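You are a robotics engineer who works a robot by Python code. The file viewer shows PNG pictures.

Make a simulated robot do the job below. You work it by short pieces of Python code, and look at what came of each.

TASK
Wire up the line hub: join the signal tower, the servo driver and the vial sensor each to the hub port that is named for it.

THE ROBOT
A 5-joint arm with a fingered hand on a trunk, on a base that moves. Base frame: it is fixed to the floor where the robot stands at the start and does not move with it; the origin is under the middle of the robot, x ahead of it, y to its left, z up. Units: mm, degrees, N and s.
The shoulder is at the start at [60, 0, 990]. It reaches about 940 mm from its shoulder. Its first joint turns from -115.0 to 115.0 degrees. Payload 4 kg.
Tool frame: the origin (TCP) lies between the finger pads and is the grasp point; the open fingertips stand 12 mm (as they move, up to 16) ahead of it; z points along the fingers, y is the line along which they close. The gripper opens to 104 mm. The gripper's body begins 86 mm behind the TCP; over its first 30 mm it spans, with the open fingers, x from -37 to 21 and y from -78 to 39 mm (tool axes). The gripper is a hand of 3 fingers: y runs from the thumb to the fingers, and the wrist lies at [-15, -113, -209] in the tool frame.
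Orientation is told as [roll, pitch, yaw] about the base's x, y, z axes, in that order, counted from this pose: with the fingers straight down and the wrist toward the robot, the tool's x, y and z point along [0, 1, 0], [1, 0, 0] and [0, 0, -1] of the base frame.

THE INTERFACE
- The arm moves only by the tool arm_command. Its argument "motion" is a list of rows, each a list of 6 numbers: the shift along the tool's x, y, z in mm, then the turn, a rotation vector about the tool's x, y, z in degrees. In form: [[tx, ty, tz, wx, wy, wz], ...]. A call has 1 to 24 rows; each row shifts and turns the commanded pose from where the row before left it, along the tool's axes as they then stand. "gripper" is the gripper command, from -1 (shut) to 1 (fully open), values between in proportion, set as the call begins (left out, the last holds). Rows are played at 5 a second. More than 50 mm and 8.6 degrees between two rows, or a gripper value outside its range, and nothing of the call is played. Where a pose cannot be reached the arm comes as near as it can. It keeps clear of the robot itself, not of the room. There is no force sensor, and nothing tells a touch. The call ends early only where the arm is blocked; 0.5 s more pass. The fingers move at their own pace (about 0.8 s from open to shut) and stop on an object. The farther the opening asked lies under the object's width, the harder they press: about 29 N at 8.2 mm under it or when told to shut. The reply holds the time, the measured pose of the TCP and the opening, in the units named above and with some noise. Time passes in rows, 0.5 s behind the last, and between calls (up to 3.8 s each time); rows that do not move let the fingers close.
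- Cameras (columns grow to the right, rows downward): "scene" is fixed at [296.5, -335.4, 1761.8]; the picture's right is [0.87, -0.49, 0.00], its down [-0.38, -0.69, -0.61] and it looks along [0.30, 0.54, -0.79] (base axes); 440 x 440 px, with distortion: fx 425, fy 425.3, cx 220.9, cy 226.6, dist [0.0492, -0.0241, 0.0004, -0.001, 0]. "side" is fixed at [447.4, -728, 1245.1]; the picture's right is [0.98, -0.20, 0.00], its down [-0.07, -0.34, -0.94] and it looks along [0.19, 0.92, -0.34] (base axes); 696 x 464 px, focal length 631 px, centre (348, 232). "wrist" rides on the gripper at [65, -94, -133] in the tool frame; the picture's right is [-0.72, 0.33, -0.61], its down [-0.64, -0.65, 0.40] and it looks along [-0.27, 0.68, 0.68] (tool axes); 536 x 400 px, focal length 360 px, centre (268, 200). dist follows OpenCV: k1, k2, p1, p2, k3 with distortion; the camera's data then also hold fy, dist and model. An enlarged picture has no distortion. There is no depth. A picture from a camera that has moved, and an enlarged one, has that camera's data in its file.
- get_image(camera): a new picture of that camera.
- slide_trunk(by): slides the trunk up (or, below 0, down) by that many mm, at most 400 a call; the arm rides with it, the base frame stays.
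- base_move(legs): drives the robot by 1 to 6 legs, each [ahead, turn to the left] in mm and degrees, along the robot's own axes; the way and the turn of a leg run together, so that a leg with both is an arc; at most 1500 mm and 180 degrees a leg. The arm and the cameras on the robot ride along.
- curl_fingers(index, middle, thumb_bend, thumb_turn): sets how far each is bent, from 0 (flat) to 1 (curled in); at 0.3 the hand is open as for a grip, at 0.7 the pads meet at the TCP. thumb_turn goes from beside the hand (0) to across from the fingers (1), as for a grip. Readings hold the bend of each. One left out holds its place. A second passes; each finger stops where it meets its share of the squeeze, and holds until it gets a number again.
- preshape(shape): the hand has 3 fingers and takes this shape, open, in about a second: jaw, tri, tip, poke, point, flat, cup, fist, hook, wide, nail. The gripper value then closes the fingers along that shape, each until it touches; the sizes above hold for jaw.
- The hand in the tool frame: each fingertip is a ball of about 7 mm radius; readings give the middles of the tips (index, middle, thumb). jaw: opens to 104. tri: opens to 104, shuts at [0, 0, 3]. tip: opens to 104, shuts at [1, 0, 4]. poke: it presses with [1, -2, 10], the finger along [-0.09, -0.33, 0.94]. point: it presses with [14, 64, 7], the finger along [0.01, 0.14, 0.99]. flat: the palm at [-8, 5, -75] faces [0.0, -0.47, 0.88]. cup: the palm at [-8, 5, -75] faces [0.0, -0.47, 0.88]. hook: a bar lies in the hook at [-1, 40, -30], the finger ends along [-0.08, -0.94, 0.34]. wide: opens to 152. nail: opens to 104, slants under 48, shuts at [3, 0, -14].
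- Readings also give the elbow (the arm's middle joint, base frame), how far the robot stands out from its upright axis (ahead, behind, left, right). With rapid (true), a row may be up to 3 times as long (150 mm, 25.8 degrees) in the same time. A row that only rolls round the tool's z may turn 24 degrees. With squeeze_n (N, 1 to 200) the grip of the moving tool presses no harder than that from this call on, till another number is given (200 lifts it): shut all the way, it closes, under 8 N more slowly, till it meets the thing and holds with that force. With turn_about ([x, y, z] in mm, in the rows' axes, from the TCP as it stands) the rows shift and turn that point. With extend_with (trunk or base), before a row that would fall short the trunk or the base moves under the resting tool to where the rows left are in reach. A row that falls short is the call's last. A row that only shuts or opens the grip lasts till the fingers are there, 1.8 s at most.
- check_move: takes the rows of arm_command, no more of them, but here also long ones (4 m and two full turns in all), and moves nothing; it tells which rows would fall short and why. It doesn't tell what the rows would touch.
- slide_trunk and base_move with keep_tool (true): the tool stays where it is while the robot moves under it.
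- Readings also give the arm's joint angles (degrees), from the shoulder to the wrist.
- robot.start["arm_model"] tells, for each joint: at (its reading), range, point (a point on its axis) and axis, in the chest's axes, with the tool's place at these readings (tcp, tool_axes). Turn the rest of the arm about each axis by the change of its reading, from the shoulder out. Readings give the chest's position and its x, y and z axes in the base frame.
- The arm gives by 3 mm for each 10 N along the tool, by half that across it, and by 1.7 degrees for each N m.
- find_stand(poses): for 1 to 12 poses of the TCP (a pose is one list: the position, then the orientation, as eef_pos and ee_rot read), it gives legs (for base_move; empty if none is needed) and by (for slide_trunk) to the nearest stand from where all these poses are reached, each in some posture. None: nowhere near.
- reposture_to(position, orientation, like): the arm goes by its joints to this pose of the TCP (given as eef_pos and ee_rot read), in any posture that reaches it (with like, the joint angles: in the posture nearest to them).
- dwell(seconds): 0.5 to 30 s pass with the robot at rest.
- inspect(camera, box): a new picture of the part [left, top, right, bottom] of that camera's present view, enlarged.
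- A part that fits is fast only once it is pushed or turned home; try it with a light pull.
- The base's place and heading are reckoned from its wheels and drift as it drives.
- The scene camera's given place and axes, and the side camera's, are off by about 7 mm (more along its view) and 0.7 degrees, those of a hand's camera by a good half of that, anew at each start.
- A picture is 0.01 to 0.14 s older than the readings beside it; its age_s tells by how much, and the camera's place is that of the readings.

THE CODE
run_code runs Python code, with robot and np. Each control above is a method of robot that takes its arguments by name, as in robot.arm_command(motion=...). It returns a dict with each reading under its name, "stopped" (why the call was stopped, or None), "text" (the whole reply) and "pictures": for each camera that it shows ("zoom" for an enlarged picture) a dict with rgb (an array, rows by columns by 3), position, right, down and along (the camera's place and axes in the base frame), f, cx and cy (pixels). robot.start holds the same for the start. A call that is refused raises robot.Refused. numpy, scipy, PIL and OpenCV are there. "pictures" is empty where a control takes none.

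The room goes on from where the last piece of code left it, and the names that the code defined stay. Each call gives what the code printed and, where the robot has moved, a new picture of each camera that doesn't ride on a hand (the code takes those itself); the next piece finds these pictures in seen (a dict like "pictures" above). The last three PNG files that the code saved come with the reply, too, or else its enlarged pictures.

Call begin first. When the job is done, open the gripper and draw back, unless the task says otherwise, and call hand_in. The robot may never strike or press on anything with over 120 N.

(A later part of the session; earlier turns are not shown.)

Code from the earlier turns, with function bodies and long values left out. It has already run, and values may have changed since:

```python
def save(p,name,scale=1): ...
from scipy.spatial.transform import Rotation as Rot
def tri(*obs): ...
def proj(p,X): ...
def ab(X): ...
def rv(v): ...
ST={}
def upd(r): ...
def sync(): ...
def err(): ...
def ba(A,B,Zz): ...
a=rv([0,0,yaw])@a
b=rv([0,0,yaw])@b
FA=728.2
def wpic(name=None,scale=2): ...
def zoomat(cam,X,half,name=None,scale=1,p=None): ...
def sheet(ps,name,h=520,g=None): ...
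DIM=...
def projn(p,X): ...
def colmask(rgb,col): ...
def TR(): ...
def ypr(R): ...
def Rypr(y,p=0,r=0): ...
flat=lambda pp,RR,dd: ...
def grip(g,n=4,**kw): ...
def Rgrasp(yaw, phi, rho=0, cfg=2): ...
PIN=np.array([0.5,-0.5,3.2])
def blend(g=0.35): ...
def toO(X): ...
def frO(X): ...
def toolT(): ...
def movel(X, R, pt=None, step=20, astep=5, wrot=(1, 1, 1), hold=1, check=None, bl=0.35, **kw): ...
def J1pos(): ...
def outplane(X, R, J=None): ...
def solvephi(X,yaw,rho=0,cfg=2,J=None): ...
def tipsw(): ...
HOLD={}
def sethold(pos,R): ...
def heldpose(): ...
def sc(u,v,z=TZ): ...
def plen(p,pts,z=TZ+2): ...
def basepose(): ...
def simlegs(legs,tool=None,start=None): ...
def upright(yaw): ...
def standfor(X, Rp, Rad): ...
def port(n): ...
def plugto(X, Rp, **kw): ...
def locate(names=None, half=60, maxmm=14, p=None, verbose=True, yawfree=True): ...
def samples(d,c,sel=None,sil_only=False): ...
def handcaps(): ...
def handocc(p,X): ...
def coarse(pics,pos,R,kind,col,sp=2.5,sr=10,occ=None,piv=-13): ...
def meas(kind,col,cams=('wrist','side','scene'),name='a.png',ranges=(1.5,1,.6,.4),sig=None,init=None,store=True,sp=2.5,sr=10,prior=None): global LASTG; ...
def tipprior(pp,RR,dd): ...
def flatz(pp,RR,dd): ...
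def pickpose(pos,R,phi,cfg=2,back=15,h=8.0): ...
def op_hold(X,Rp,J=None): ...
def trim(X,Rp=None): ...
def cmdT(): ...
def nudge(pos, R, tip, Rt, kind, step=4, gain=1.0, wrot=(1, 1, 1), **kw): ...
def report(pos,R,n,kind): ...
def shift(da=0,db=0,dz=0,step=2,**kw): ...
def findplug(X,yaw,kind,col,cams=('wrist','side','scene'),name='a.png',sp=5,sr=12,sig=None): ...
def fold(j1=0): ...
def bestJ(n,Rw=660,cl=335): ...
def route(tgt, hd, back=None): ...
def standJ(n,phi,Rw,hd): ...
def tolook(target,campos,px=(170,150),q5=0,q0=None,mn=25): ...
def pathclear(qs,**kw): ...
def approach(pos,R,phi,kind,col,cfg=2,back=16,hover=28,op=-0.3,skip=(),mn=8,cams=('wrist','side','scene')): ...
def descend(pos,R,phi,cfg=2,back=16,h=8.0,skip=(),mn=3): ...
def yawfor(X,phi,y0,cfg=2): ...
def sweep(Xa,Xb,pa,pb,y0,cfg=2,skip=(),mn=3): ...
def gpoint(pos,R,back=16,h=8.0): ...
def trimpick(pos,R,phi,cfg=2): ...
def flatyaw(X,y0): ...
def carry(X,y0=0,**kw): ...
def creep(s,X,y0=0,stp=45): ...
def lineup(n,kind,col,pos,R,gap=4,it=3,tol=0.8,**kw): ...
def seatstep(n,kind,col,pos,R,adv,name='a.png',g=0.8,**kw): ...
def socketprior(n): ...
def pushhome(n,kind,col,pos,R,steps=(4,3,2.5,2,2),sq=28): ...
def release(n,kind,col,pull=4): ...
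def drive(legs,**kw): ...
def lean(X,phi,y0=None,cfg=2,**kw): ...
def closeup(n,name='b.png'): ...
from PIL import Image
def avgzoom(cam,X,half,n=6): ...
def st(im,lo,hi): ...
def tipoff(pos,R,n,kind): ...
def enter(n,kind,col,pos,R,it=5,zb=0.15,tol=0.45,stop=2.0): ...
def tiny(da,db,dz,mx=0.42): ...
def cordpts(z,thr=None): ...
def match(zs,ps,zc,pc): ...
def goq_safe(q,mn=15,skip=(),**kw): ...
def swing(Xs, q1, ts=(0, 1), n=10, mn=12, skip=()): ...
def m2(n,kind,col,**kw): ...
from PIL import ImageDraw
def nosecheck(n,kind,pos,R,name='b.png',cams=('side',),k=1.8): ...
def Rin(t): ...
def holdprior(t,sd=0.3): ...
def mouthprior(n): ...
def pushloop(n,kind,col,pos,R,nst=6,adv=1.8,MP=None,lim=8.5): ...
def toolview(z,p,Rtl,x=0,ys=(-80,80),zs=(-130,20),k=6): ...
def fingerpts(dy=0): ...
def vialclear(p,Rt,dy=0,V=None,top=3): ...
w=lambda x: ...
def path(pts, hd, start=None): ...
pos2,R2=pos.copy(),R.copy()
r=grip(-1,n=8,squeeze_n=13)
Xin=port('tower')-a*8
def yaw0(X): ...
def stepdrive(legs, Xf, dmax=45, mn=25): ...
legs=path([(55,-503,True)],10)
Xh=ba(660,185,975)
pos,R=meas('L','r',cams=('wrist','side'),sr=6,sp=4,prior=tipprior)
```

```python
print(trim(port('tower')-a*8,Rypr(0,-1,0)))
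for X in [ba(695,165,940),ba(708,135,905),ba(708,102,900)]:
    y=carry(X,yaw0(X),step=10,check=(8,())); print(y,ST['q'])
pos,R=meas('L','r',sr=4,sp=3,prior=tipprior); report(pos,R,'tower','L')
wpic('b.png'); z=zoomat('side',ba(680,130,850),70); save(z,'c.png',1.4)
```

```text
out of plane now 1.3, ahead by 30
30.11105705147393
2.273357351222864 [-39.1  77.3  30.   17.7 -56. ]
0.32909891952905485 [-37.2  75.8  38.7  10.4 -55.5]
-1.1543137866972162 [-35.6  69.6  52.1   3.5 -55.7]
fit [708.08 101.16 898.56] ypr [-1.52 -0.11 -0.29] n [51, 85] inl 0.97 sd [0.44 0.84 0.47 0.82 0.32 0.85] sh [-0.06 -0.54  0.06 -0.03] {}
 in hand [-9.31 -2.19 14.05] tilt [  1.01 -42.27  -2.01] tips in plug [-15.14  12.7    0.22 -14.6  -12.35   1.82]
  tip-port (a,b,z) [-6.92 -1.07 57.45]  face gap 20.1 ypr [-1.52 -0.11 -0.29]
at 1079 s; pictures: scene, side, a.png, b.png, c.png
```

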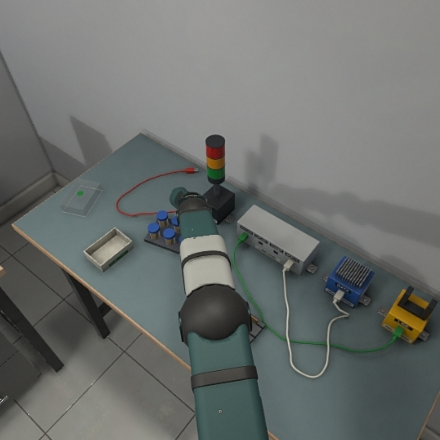

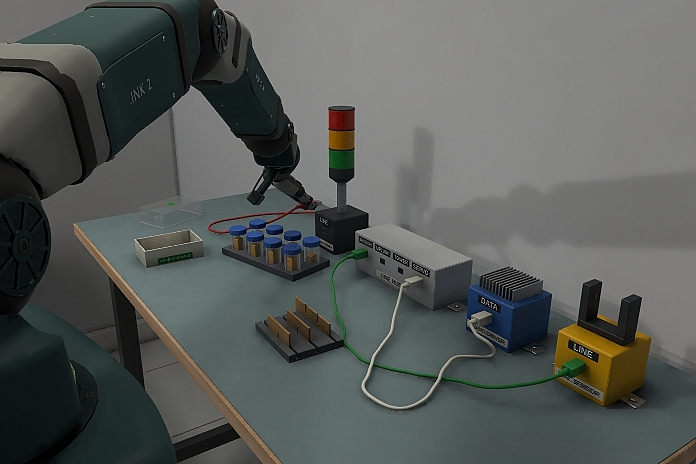

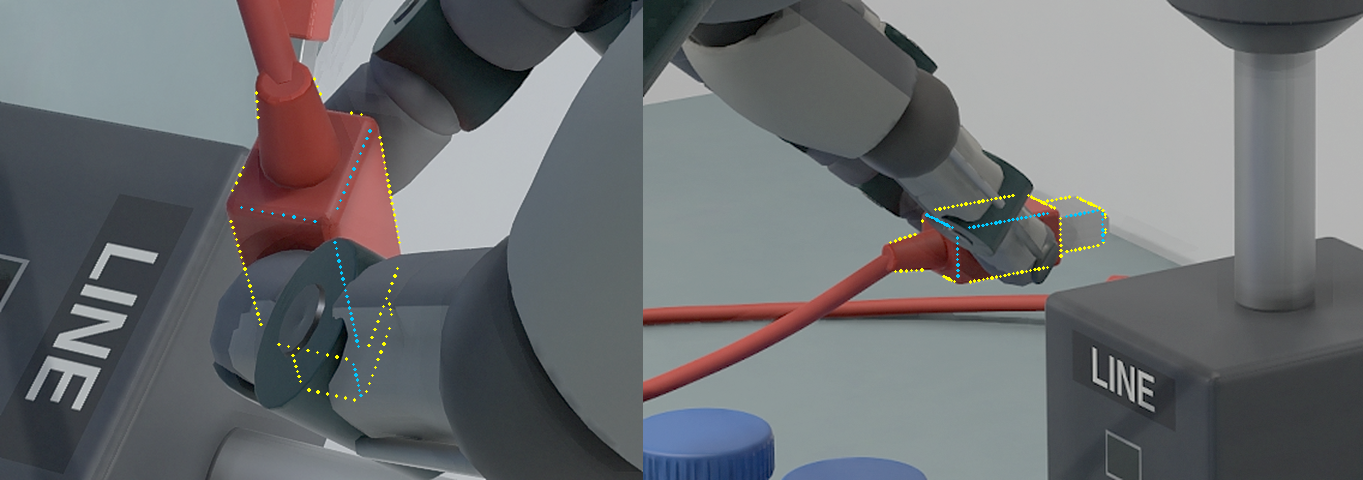

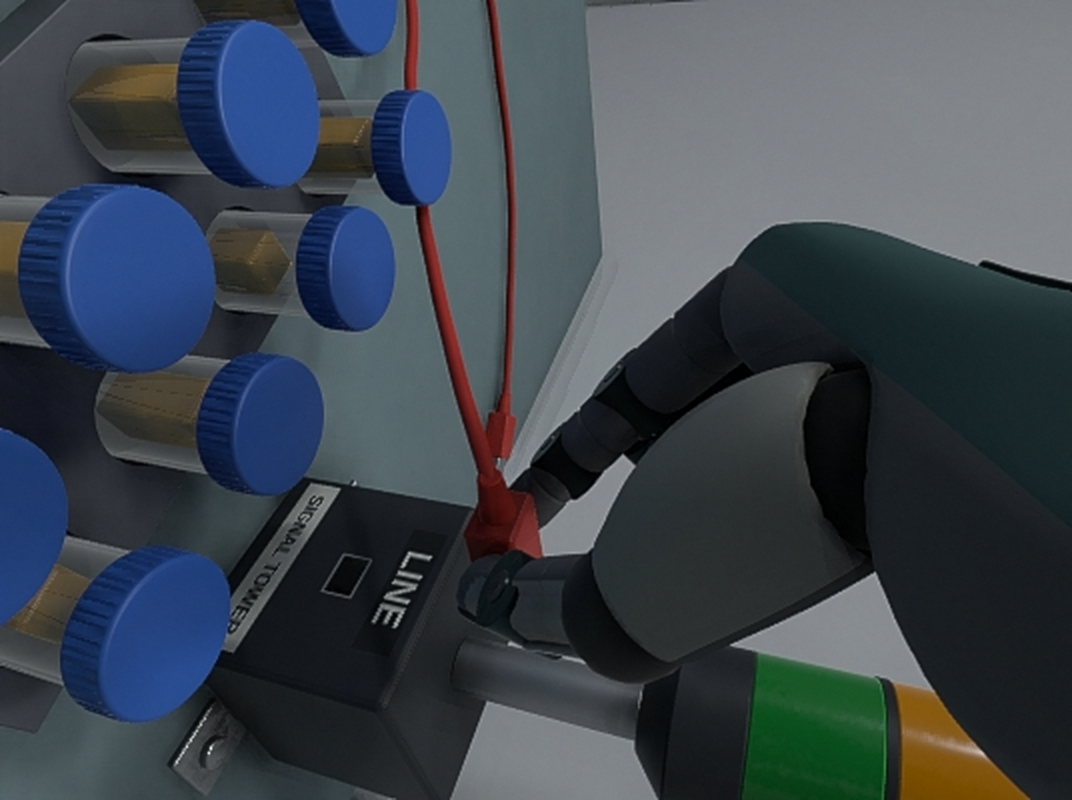

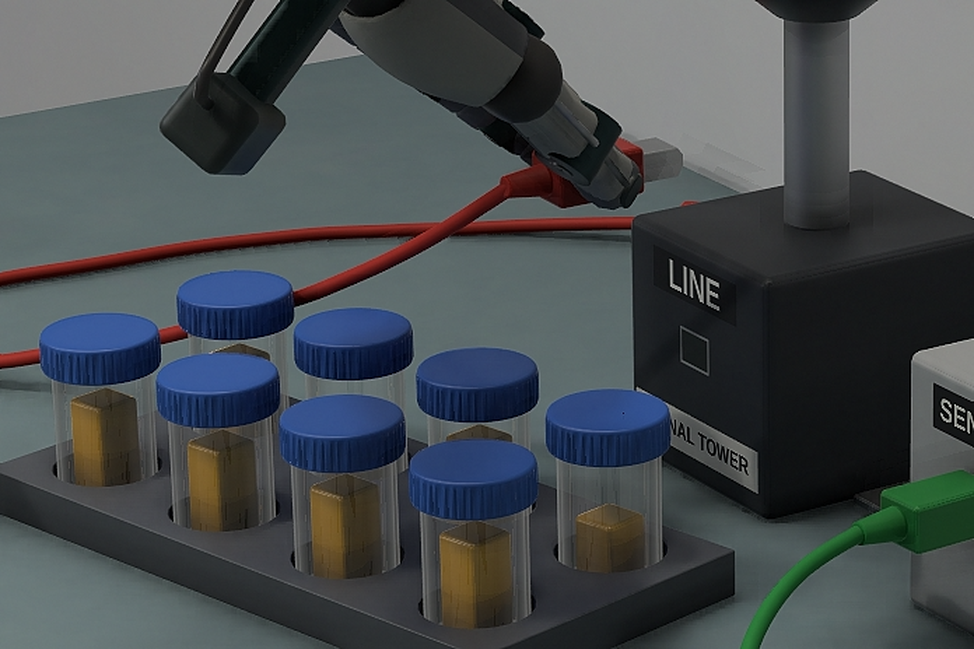

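```python
X=ba(688,100,905); carry(X,yaw0(X),step=10,check=(8,()))
r=upd(robot.base_move(legs=[[24.,0.]])); sync(); print(r['stopped'],basepose())
X=ba(708,102,895); y=carry(X,yaw0(X),step=8,check=(8,())); print(y)
for i in range(2): locate(['ptower'],half=45,yawfree=False,maxmm=8)
pos,R=meas('L','r',sr=3,sp=2,prior=tipprior); report(pos,R,'tower','L'); print(op_hold(port('tower')-a*8,Rypr(0,-1,0)))
```

```text
None [  79.29 -497.88   12.02]
-0.7510753935582727
locate ['ptower'] shift [-0.94 -1.01  0.24] yaw 0.01 res [0.15]
locate ['ptower'] shift [0.01 0.   0.23] yaw 0.01 res [0.15]
fit [710.9  103.91 894.8 ] ypr [-0.75  0.24  0.29] n [51, 84] inl 0.95 sd [0.44 0.86 0.47 0.9  0.32 0.83] sh [ 0.03 -0.67  0.08 -0.01] {}
 in hand [-9.9  -2.19 15.48] tilt [  0.74 -42.33  -1.5 ] tips in plug [-16.52  12.7    0.78 -16.01 -12.33   2.55]
  tip-port (a,b,z) [-4.1   1.87 53.62]  face gap 17.3 ypr [-0.75  0.24  0.29]
0.505414349872418
at 1083 s; pictures: scene, side, a.png
```

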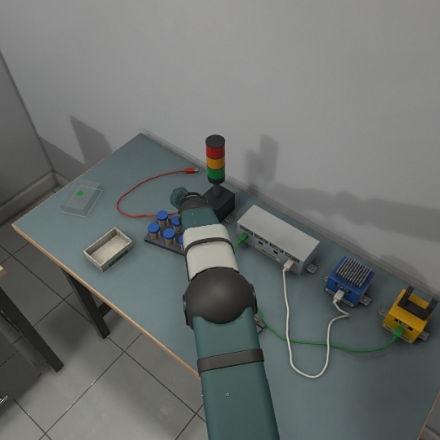

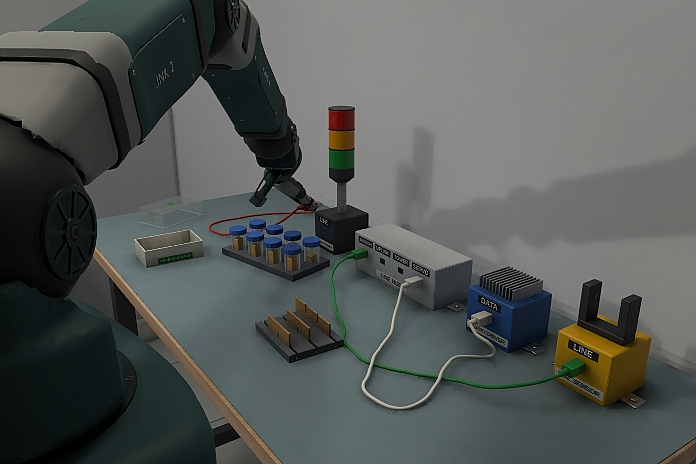

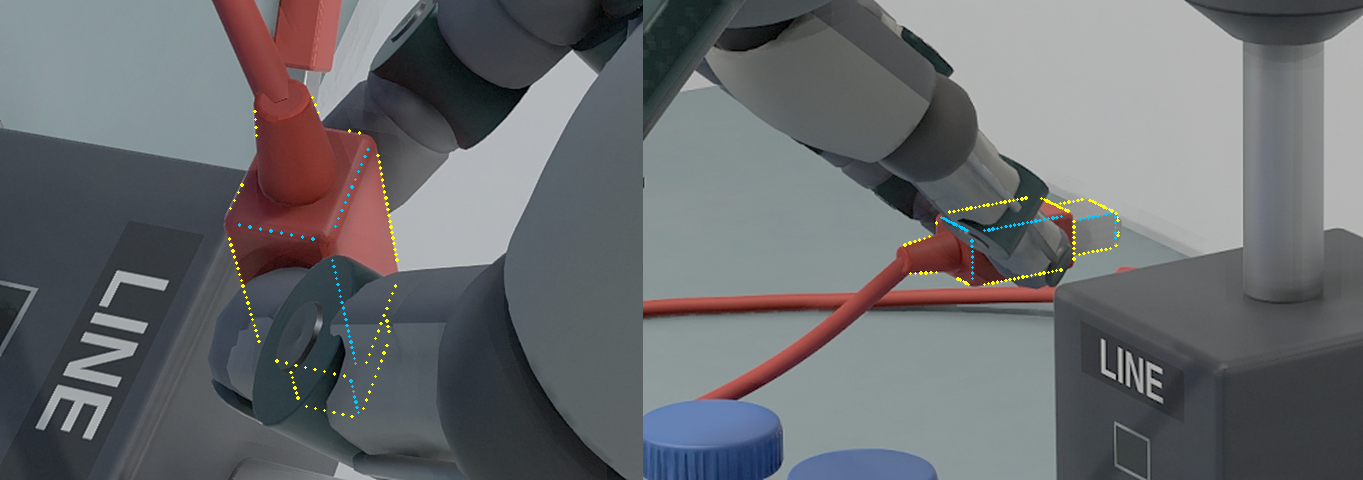

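```python
HOLD['p']=PIN+HOLD['R']@np.array([14.3,-0.3,-1.3])+[0,-2.0,0]; print(HOLD['p'])
Rt=Rypr(0,-1,0)
plugto(ba(709.5,102,865),Rt,step=6,bl=0)
pos,R=meas('L','r',sr=3,sp=2,prior=tipprior); report(pos,R,'tower','L')
p,Rtl=toolT(); print(vialclear(p,Rtl))
sheet([zoomat('scene',port('tower')-a*15,25),zoomat('side',port('tower')-a*30,40)],'b.png',560,g=.7); wpic('c.png');
```

```text
[-9.2  -2.89 13.79]
fit [711.84 103.67 864.83] ypr [-0.08 -1.21  0.49] n [49, 86] inl 0.91 sd [0.45 0.86 0.49 0.93 0.38 0.86] sh [-0.01 -0.04  0.01 -0.  ] {}
 in hand [-10.03  -1.97  14.39] tilt [  0.29 -42.28  -0.98] tips in plug [-15.9   12.48  -0.19 -15.35 -12.55   1.75]
  tip-port (a,b,z) [-3.16  1.78 23.98]  face gap 16.4 ypr [-0.08 -1.21  0.49]
[(17.2, 'thumbIP', 6), (19.8, 'thumb1', 6), (21.3, 'thumb2', 6)]
at 1084 s; pictures: scene, side, a.png, b.png, c.png
```

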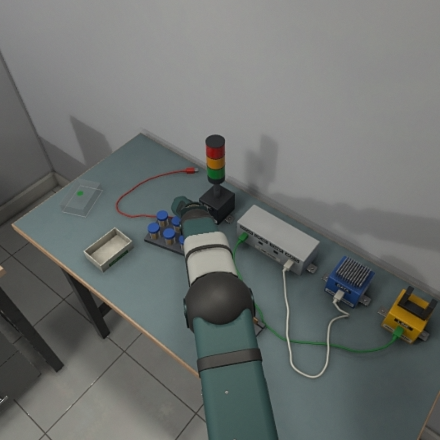

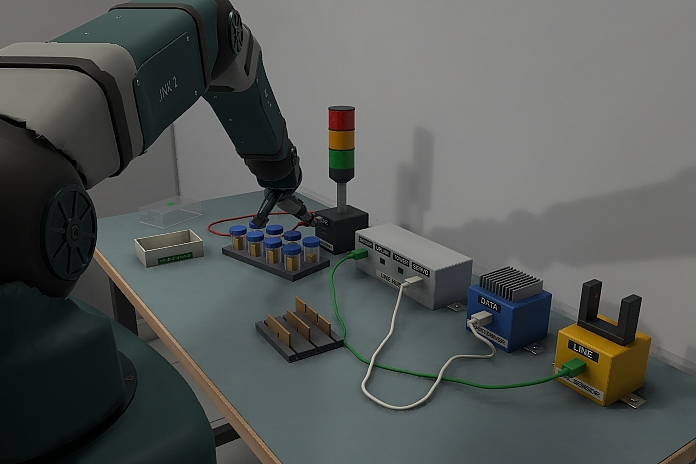

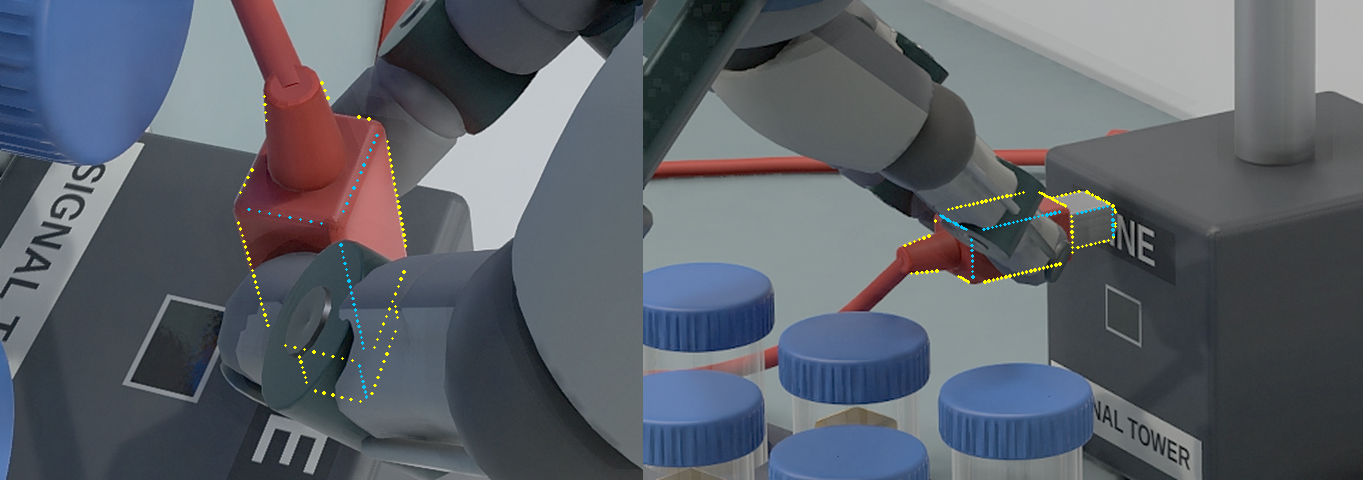

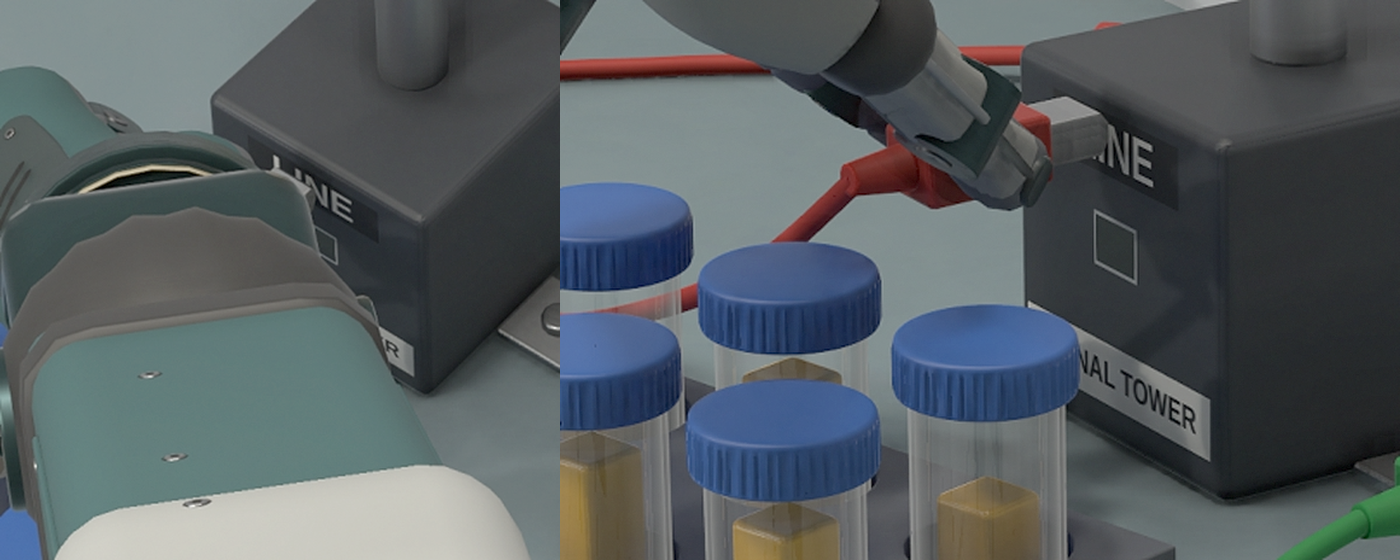

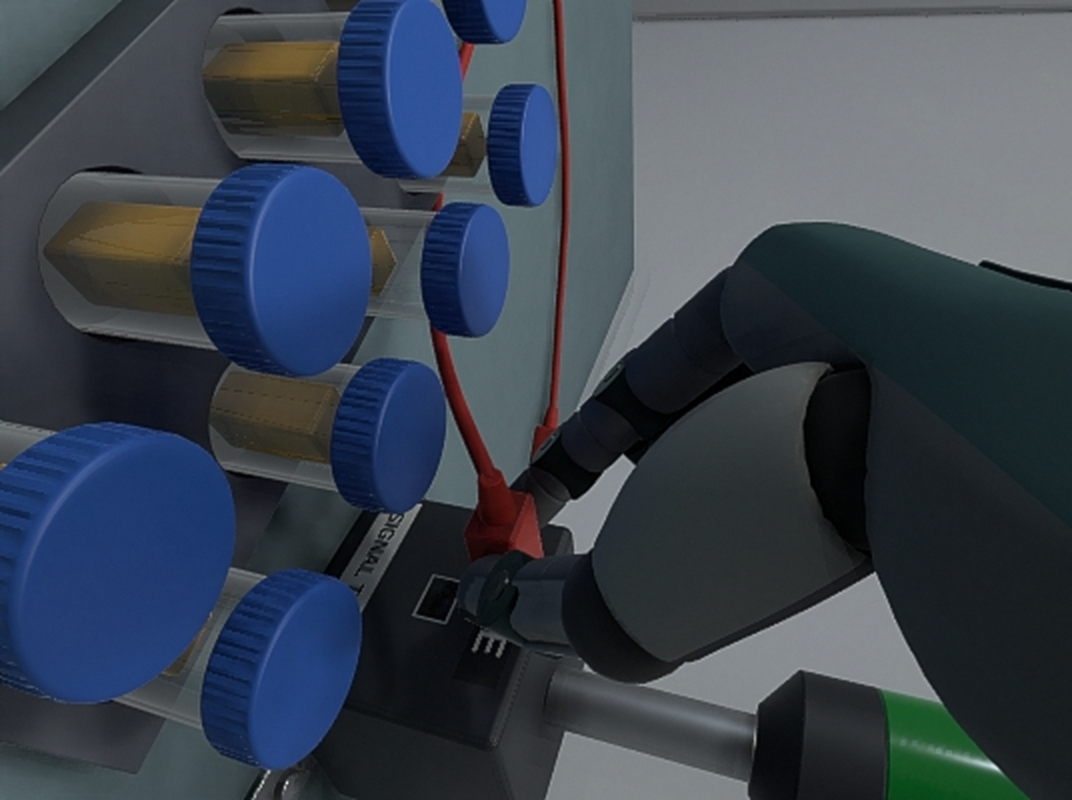

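```python
def nosecheck2(kind,pos,R,name='b.png',cams=('side','scene'),k=5,hw=70,n=3):
    d=DIM[kind]; outs=[]; t=pos+R[:,0]*(d['Ln']-3)
    for c in cams:
        zs=[zoomat(c,t,10) for i in range(n)]; z=zs[0]; rgb=np.mean([q['rgb'] for q in zs],0)
        u,v=proj(z,t); u0,v0=int(u)-hw,int(v)-hw
        im=Image.fromarray((255*(rgb/255.)**.6).astype(np.uint8)).crop((u0,v0,u0+2*hw,v0+2*hw)).resize((2*hw*k,2*hw*k),Image.BICUBIC); im0=im.copy(); dr=ImageDraw.Draw(im)
        pp=lambda p:tuple((np.array(proj(z,pos+R@np.array(p,float)))-[u0,v0])*k)
        W,H,L,cl,ci=d['Wn']/2,d['Hn']/2,d['Ln'],d['cl'],d['ci']
        for sy in(-1,1):
            dr.line([pp(p) for p in [(0,sy*W,-H),(L-cl,sy*W,-H),(L,sy*(W-ci),-H+ci),(L,sy*(W-ci),H-ci),(L-cl,sy*W,H),(0,sy*W,H)]],fill=(255,255,0) if sy<0 else (0,200,255),width=1)
        dr.line([pp((L-cl,-W,H)),pp((L-cl,W,H))],fill=(0,255,0)); dr.line([pp((L,-W+ci,H-ci)),pp((L,W-ci,H-ci))],fill=(0,255,0)); dr.line([pp((L-cl,-W,H)),pp((L-cl,-W,-H))],fill=(0,255,0))
        outs.append(np.vstack([np.array(im0.resize((520,520))),np.array(im.resize((520,520),Image.BILINEAR))]))
    Image.fromarray(np.hstack(outs)).save(name)
nosecheck2('L',pos,R)
```

```text
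at 1084 s; pictures: b.png
```

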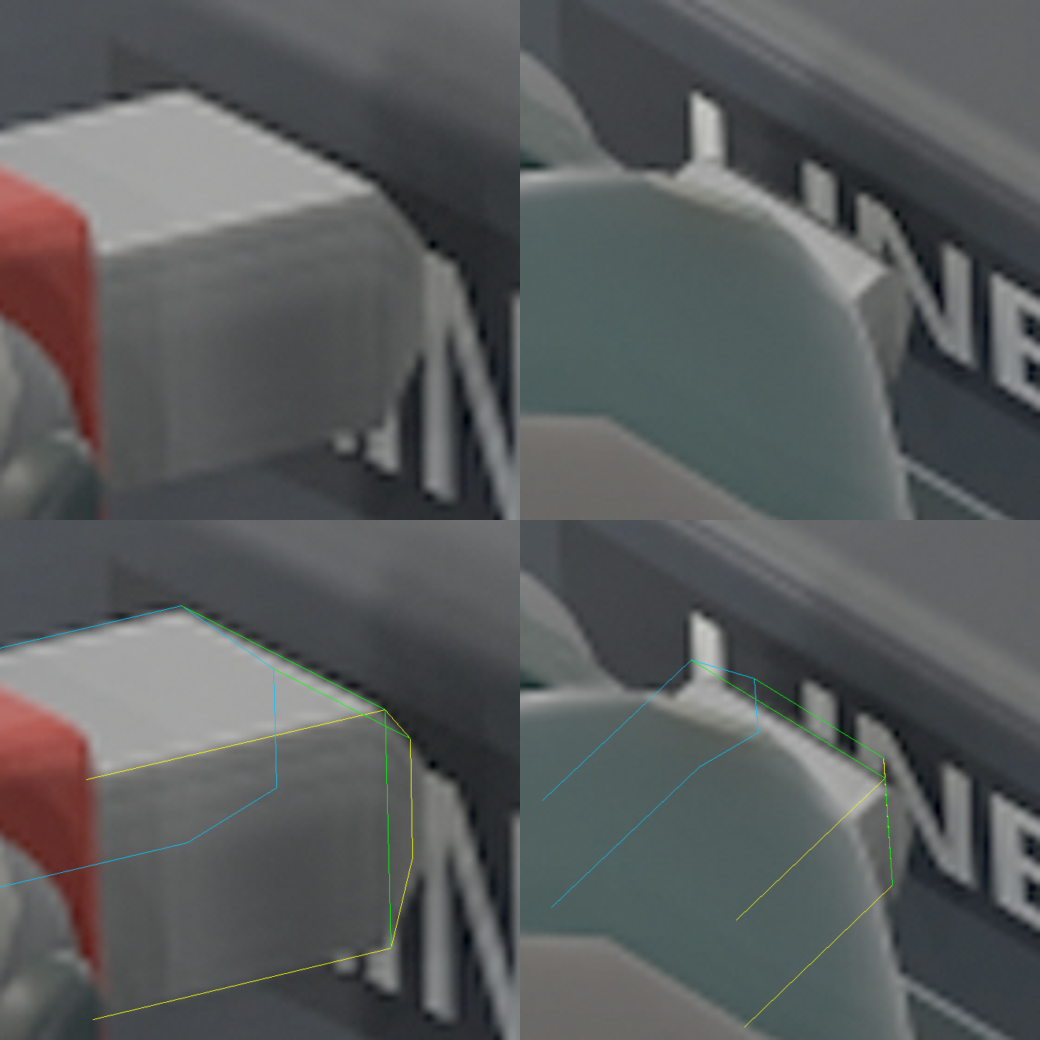

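```python
shift(1.0,-1.0,-12,step=3)
pos,R=meas('L','r',sr=3,sp=2,prior=tipprior,name=None); report(pos,R,'tower','L')
e=tipoff(pos,R,'tower','L')+[-0.5,-0.8,0.34]
shift(-2.3-e[0],-e[1],-e[2],step=3)
pos,R=meas('L','r',sr=3,sp=2,prior=tipprior); report(pos,R,'tower','L'); print('err',TR().T@err()[0])
p,Rtl=toolT(); print(vialclear(p,Rtl))
nosecheck2('L',pos,R); sheet([zoomat('scene',port('tower')-a*15,25),zoomat('side',port('tower')-a*30,30)],'c.png',560,g=.7)
```

```text
fit [713.46 103.6  852.11] ypr [ 0.08 -1.05  0.35] n [50, 87] inl 0.93 sd [0.44 0.84 0.49 0.89 0.37 0.79] sh [ 0.32 -0.51  0.09  0.04] {}
 in hand [-9.13 -1.97 14.94] tilt [  0.57 -42.44  -1.15] tips in plug [-15.57  12.5    0.82 -15.09 -12.53   2.69]
  tip-port (a,b,z) [-1.54  1.75 11.22]  face gap 14.7 ypr [ 0.08 -1.05  0.35]
fit [712.64 102.83 840.37] ypr [ 0.29 -0.67  1.53] n [39, 64] inl 0.91 sd [0.46 0.98 0.54 0.97 0.61 1.41] sh [-0.52  0.04 -0.03 -0.09] {}
 in hand [-9.13 -1.98 14.16] tilt [ -0.31 -42.83   0.44] tips in plug [-15.    12.58  -0.12 -14.63 -12.41   2.28]
  tip-port (a,b,z) [-2.37  1.02 -0.61]  face gap 15.6 ypr [ 0.29 -0.67  1.53]
err [ 2.26  1.77 -0.8 ]
[(3.0, 'thumbIP', 6), (5.6, 'idxPIP', 5), (6.0, 'thumb2', 6)]
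at 1087 s; pictures: scene, side, a.png, b.png, c.png
```

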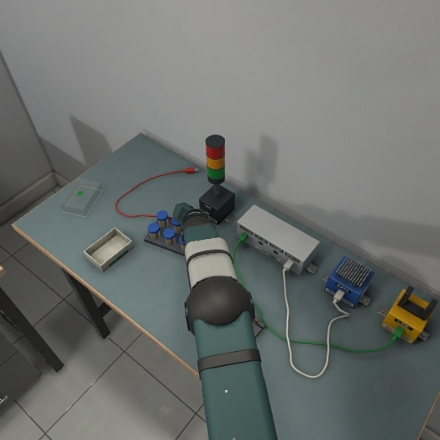

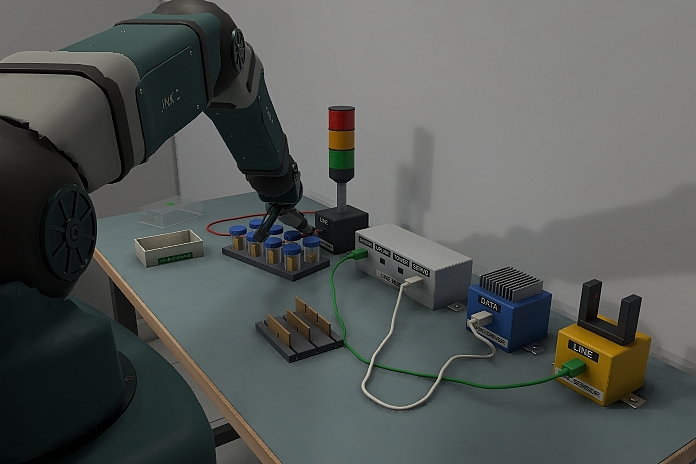

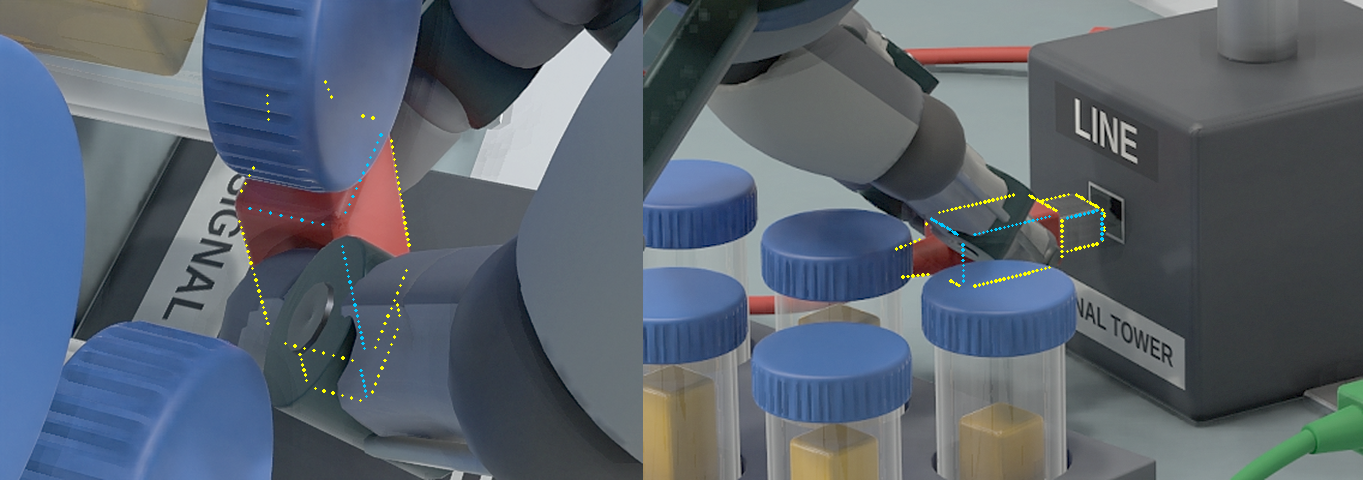

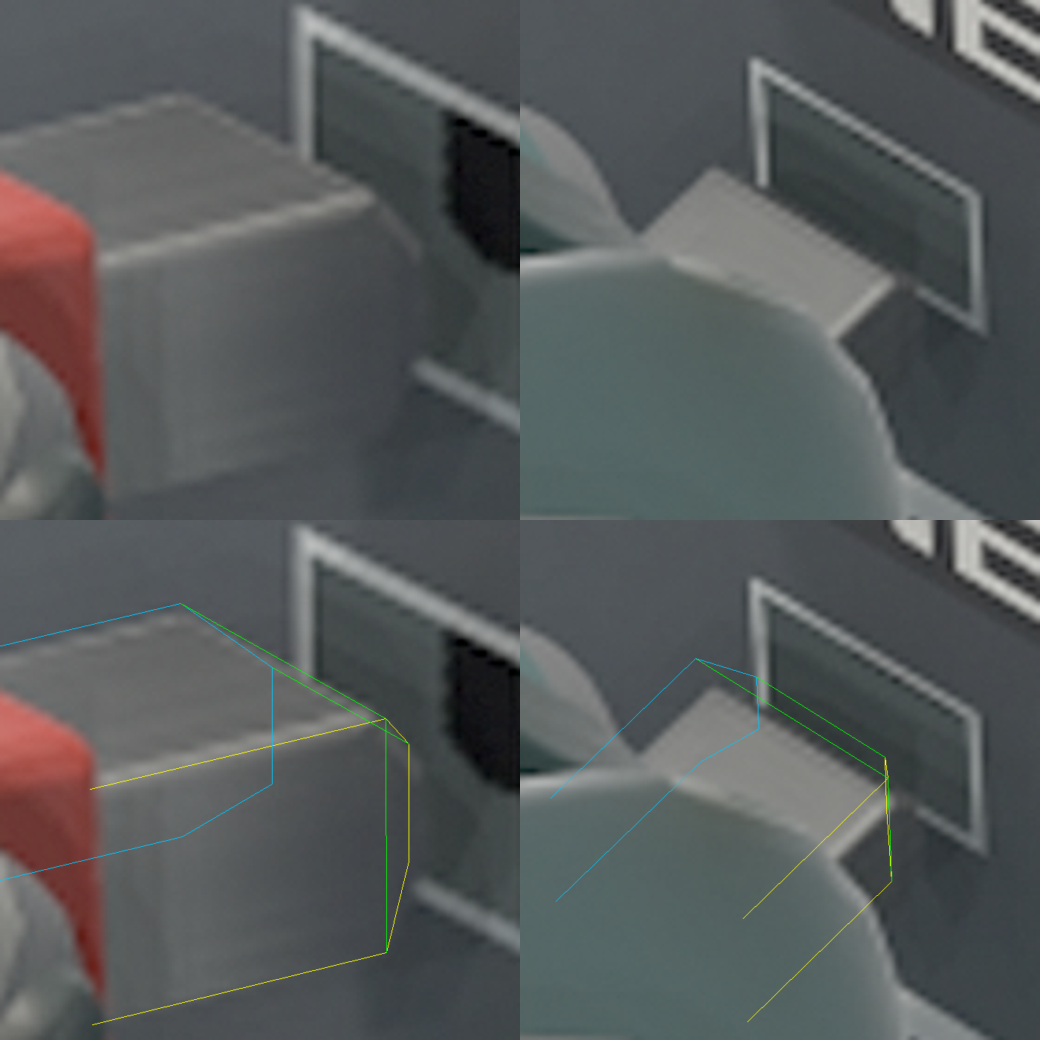

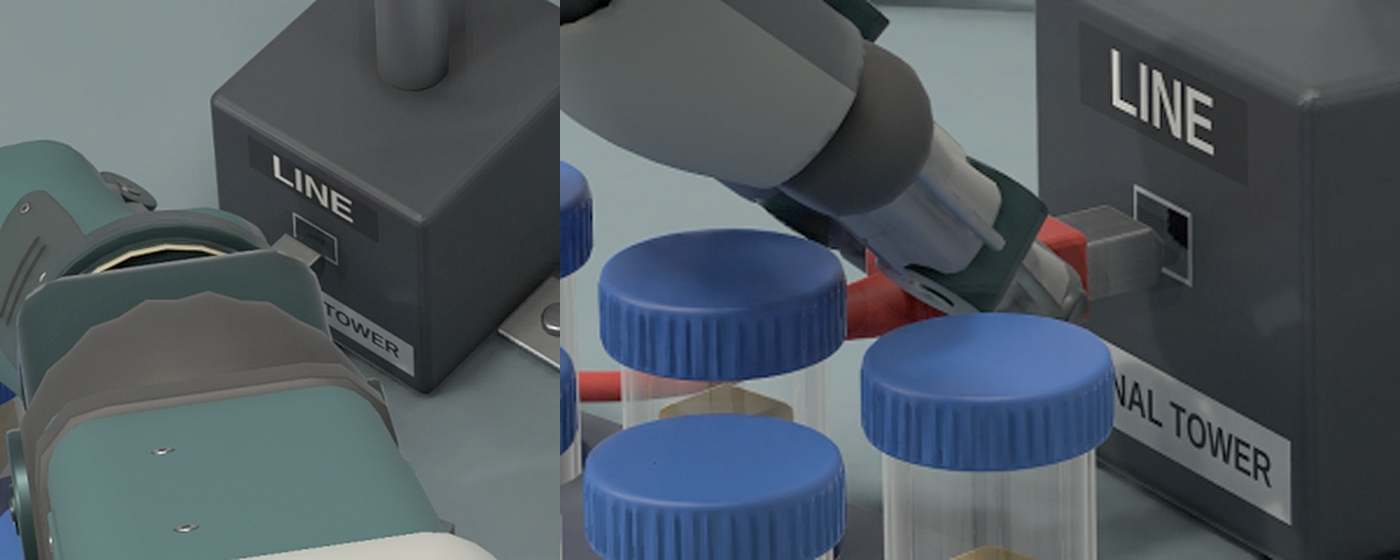

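```python
def noseviews(n,name='b.png',hw=80,k=4.5,nav=3,off=2):
    global NV; NV={}; outs=[]; t=port(n)-a*off
    for c in ('side','scene'):
        zs=[zoomat(c,t,10) for i in range(nav)]; z=zs[0]; rgb=np.mean([q['rgb'] for q in zs],0)
        u,v=proj(z,t); u0,v0=int(u)-hw,int(v)-hw; NV[c]=(z,u0,v0,k,rgb,hw)
        outs.append(np.array(Image.fromarray((255*(rgb/255.)**.6).astype(np.uint8)).crop((u0,v0,u0+2*hw,v0+2*hw)).resize((int(2*hw*k),int(2*hw*k)),Image.BICUBIC)))
    Image.fromarray(np.hstack(outs)).save(name)
def npt(ps,pc):
    zs,u0,v0,k,_,hw=NV['side']; zc,u1,v1,k,_,hw=NV['scene']
    return tri((zs,u0+ps[0]/k,v0+ps[1]/k),(zc,u1+(pc[0]-2*hw*k)/k,v1+pc[1]/k))
noseviews('tower')
```

```text
at 1087 s; pictures: b.png
```

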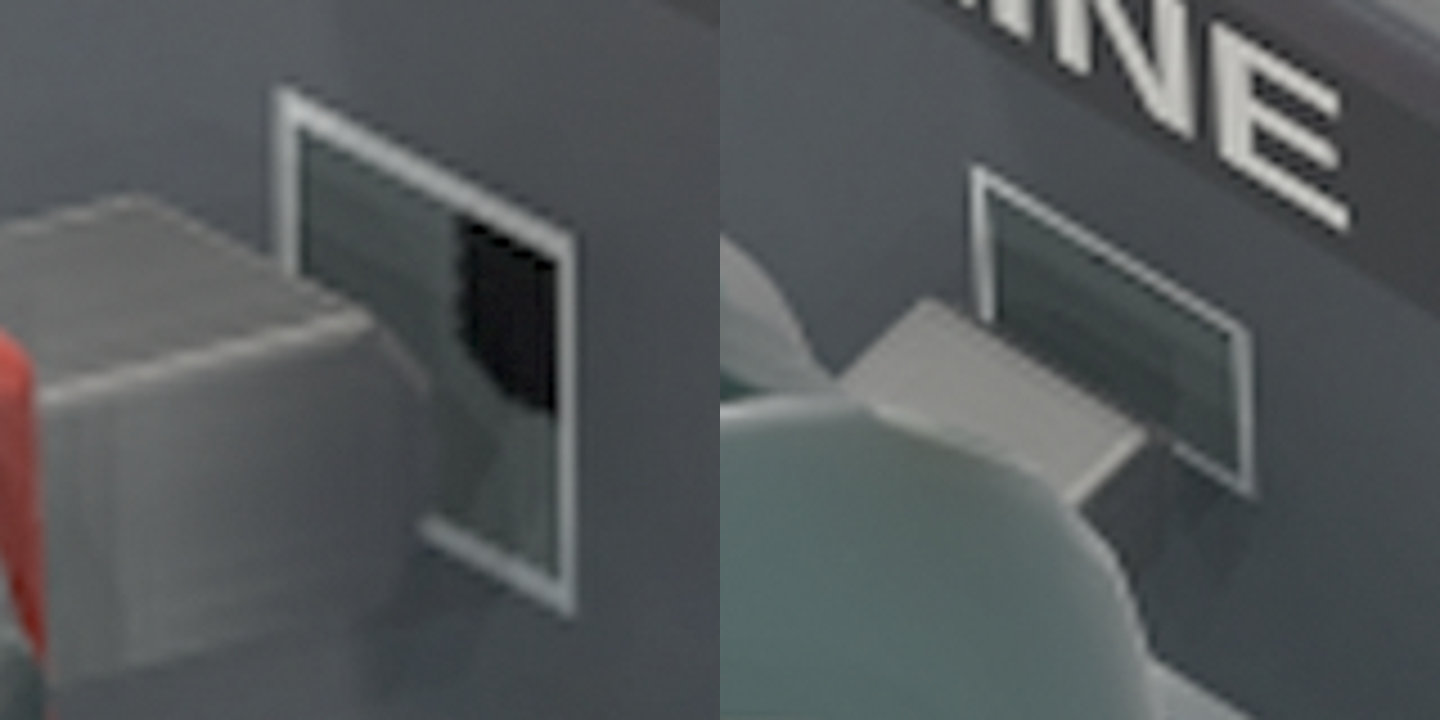

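```python
def show(lbl,ps,pc,n='tower'):
    X,e=npt(ps,pc); print(lbl,ab(X)-ab(port(n)),e); return ab(X)-ab(port(n))
show('nose L',(137,196),(928,298)); show('nose R',(370,316),(1147,432))
show('port TL',(300,128),(991,196)); show('port TR',(557,257),(1231,340)); show('port BR',(557,580),(1238,474))
show('tip top R',(428,385),(1168,440))
```

```text
nose L [-5.93  4.68  4.1 ] [0.1, 0.1]
nose R [-5.97 -6.75  4.16] [0.1, 0.1]
port TL [-0.29  5.87  4.47] [0.1, 0.1]
port TR [-0.26 -6.6   4.55] [0.1, 0.1]
port BR [ 0.15 -6.07 -4.64] [0.1, 0.1]
tip top R [-4.07 -6.31  1.68] [0.1, 0.1]
at 1087 s; pictures: none, as the robot has not moved
```

```python
from scipy.ndimage import map_coordinates, gaussian_filter1d
def nosefit(n,t0,R,rng=(1.6,0.7,0.4),name='b.png',xs=(-7.0,-3.0)):
    # t0: nose tip (room frame); top-face edges seen in side and scene
    noseviews(n,name='pics/tmp.png'); W,H,cl=5.75,4.0,2.0
    E=[('side',(xs[0]-2,W,H),(xs[1],W,H)),('side',(-cl,W-.5,H),(-cl,-W+.5,H)),('side',(xs[0]-2,-W,H),(xs[1],-W,H)),
       ('scene',(xs[0]+1,W,H),(xs[1]+.5,W,H)),('scene',(-cl,W-.5,H),(-cl,-W+.5,H)),('scene',(xs[0]+1.5,-W,H),(xs[1]+.5,-W,H))]
    t=t0.copy()
    for rg in rng:
        A=[];bb=[];info=[]
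        for c,p0,p1 in E:
            z,u0,v0,k,rgb,hw=NV[c]; g=np.log(rgb.mean(2)+8)
            P=t+np.linspace(p0,p1,14)@R.T
            P=P[P@a<FA-0.3]
            if len(P)<4: continue
            uv=projn(z,P); d=uv[-1]-uv[0]; nn=np.array([-d[1],d[0]])/np.linalg.norm(d); s=z['f']/np.linalg.norm(t-z['position'])
            offs=np.arange(-rg*s,rg*s+.01,.25)
            prof=np.array([map_coordinates(g,[(uv[:,1]+o*nn[1]),(uv[:,0]+o*nn[0])],order=1).mean() for o in np.arange(-rg*s-4,rg*s+4.01,.25)])
            gr=np.abs(gaussian_filter1d(prof,4,order=1))[16:16+len(offs)]; i=np.argmax(gr*np.exp(-(offs/(rg*s))**2*.5))
            J=np.array([(projn(z,P.mean(0)[None]+e)[0]-projn(z,P.mean(0)[None])[0])@nn for e in np.eye(3)])
            wgt=min(1,gr[i]/0.01); A.append(J/s*wgt); bb.append(offs[i]/s*wgt); info.append((round(offs[i]/s,2),round(gr[i],3)))
        A=np.vstack([A,np.eye(3)*0.05]); bb=np.r_[bb,0,0,0]; dx=np.linalg.lstsq(A,bb,rcond=None)[0]; t=t+dx
    print('nose tip-port',ab(t)-ab(port(n)),'res',(A@dx-bb)[:-3])
    if name:
        outs=[]
        for c in('side','scene'):
            z,u0,v0,k,rgb,hw=NV[c]; im=Image.fromarray((255*(rgb/255.)**.6).astype(np.uint8)).crop((u0,v0,u0+2*hw,v0+2*hw)).resize((int(2*hw*k),int(2*hw*k)),Image.BICUBIC); dr=ImageDraw.Draw(im)
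            for cc,p0,p1 in E:
                if cc==c:
                    for q in projn(z,t+np.linspace(p0,p1,5)@R.T): x,y=(q+.5-[u0,v0])*k; dr.ellipse([x-2,y-2,x+2,y+2],fill=(255,255,0))
            outs.append(np.array(im))
        Image.fromarray(np.hstack(outs)).save(name)
    return t
Rn=Rypr(0,-0.8,0.5)
t=nosefit('tower',port('tower')+ba(-3.95,-1.03,0.15),Rn)
```

```text
nose tip-port [-3.91 -1.15  0.38] res [-0.11 -0.07  0.16  0.08  0.05 -0.1 ]
at 1087 s; pictures: tmp.png, b.png
```

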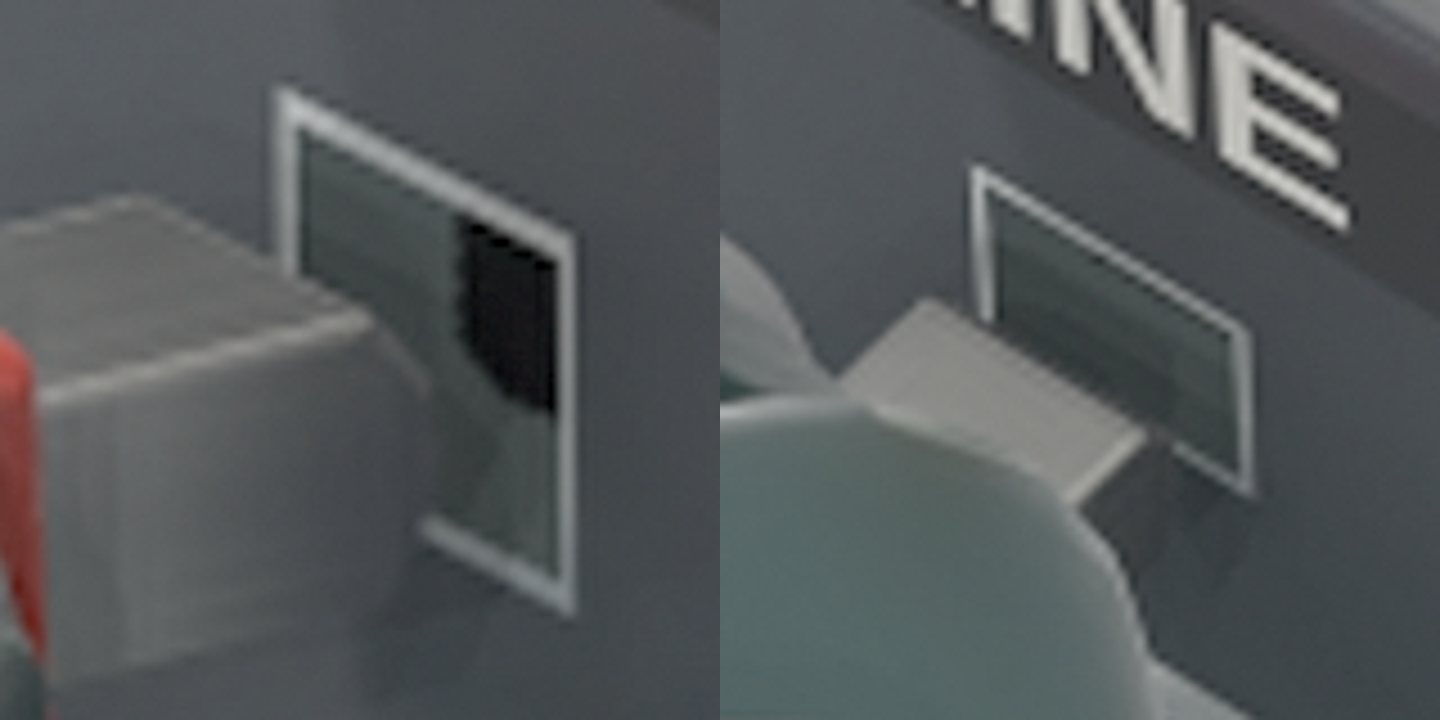

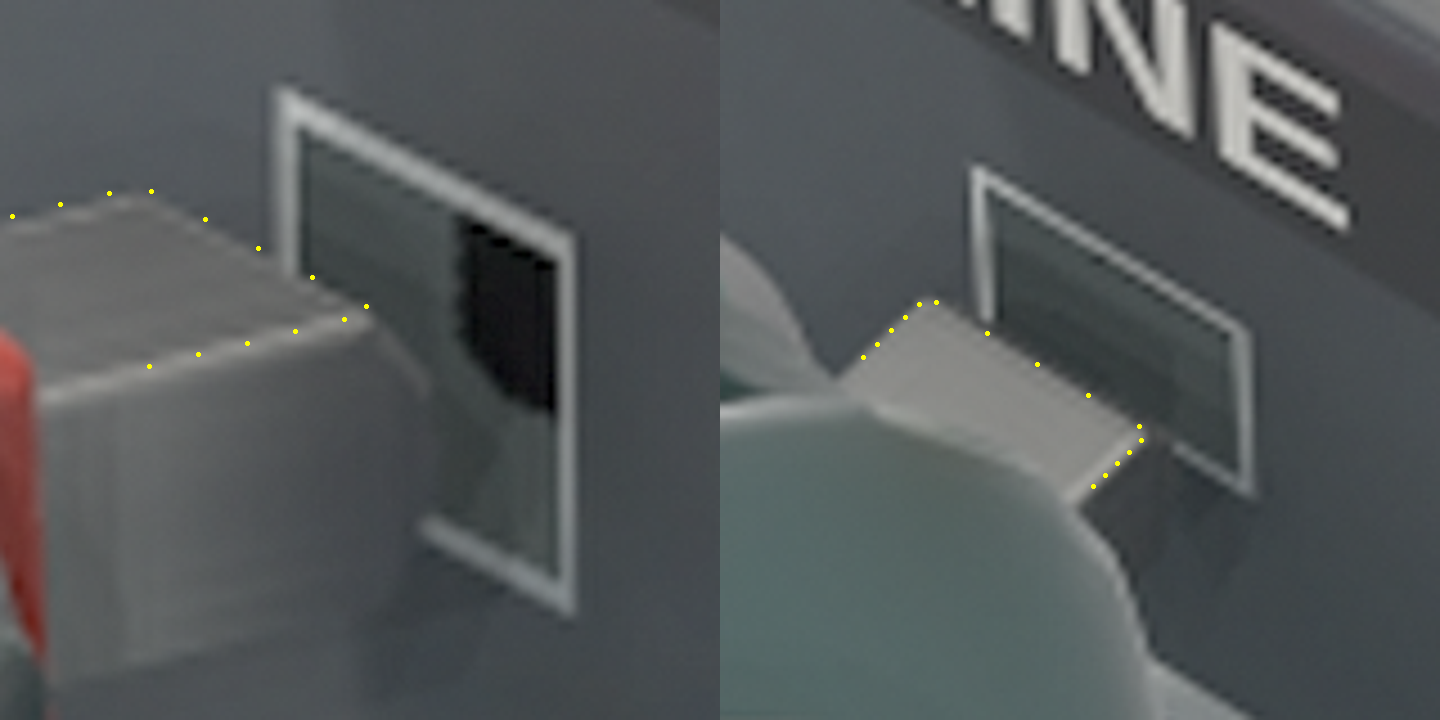

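```python
TGT=np.array([0,-0.4,0.25])
def nstep(n,t,da,g=0.8,R=None):
    e=ab(t)-ab(port(n))-TGT; d=np.array([da,-g*e[1],-g*e[2]]); shift(*d)
    t=nosefit(n,t+ba(*d),Rn if R is None else R); print('   err',TR().T@err()[0]); return t
t=nstep('tower',t,2.5,1.0)
for i in range(3):
    e=ab(t)-ab(port('tower'))-TGT
    if np.abs(e[1:]).max()<0.45: break
    t=nstep('tower',t,max(0,-0.9-e[0]))
import os; os.remove('pics/tmp.png')
```

```text
nose tip-port [-1.4  -0.31 -0.1 ] res [-0.12 -0.05  0.15  0.08  0.04 -0.1 ]
   err [ 1.72  1.77 -1.3 ]
at 1088 s; pictures: scene, side, b.png
```

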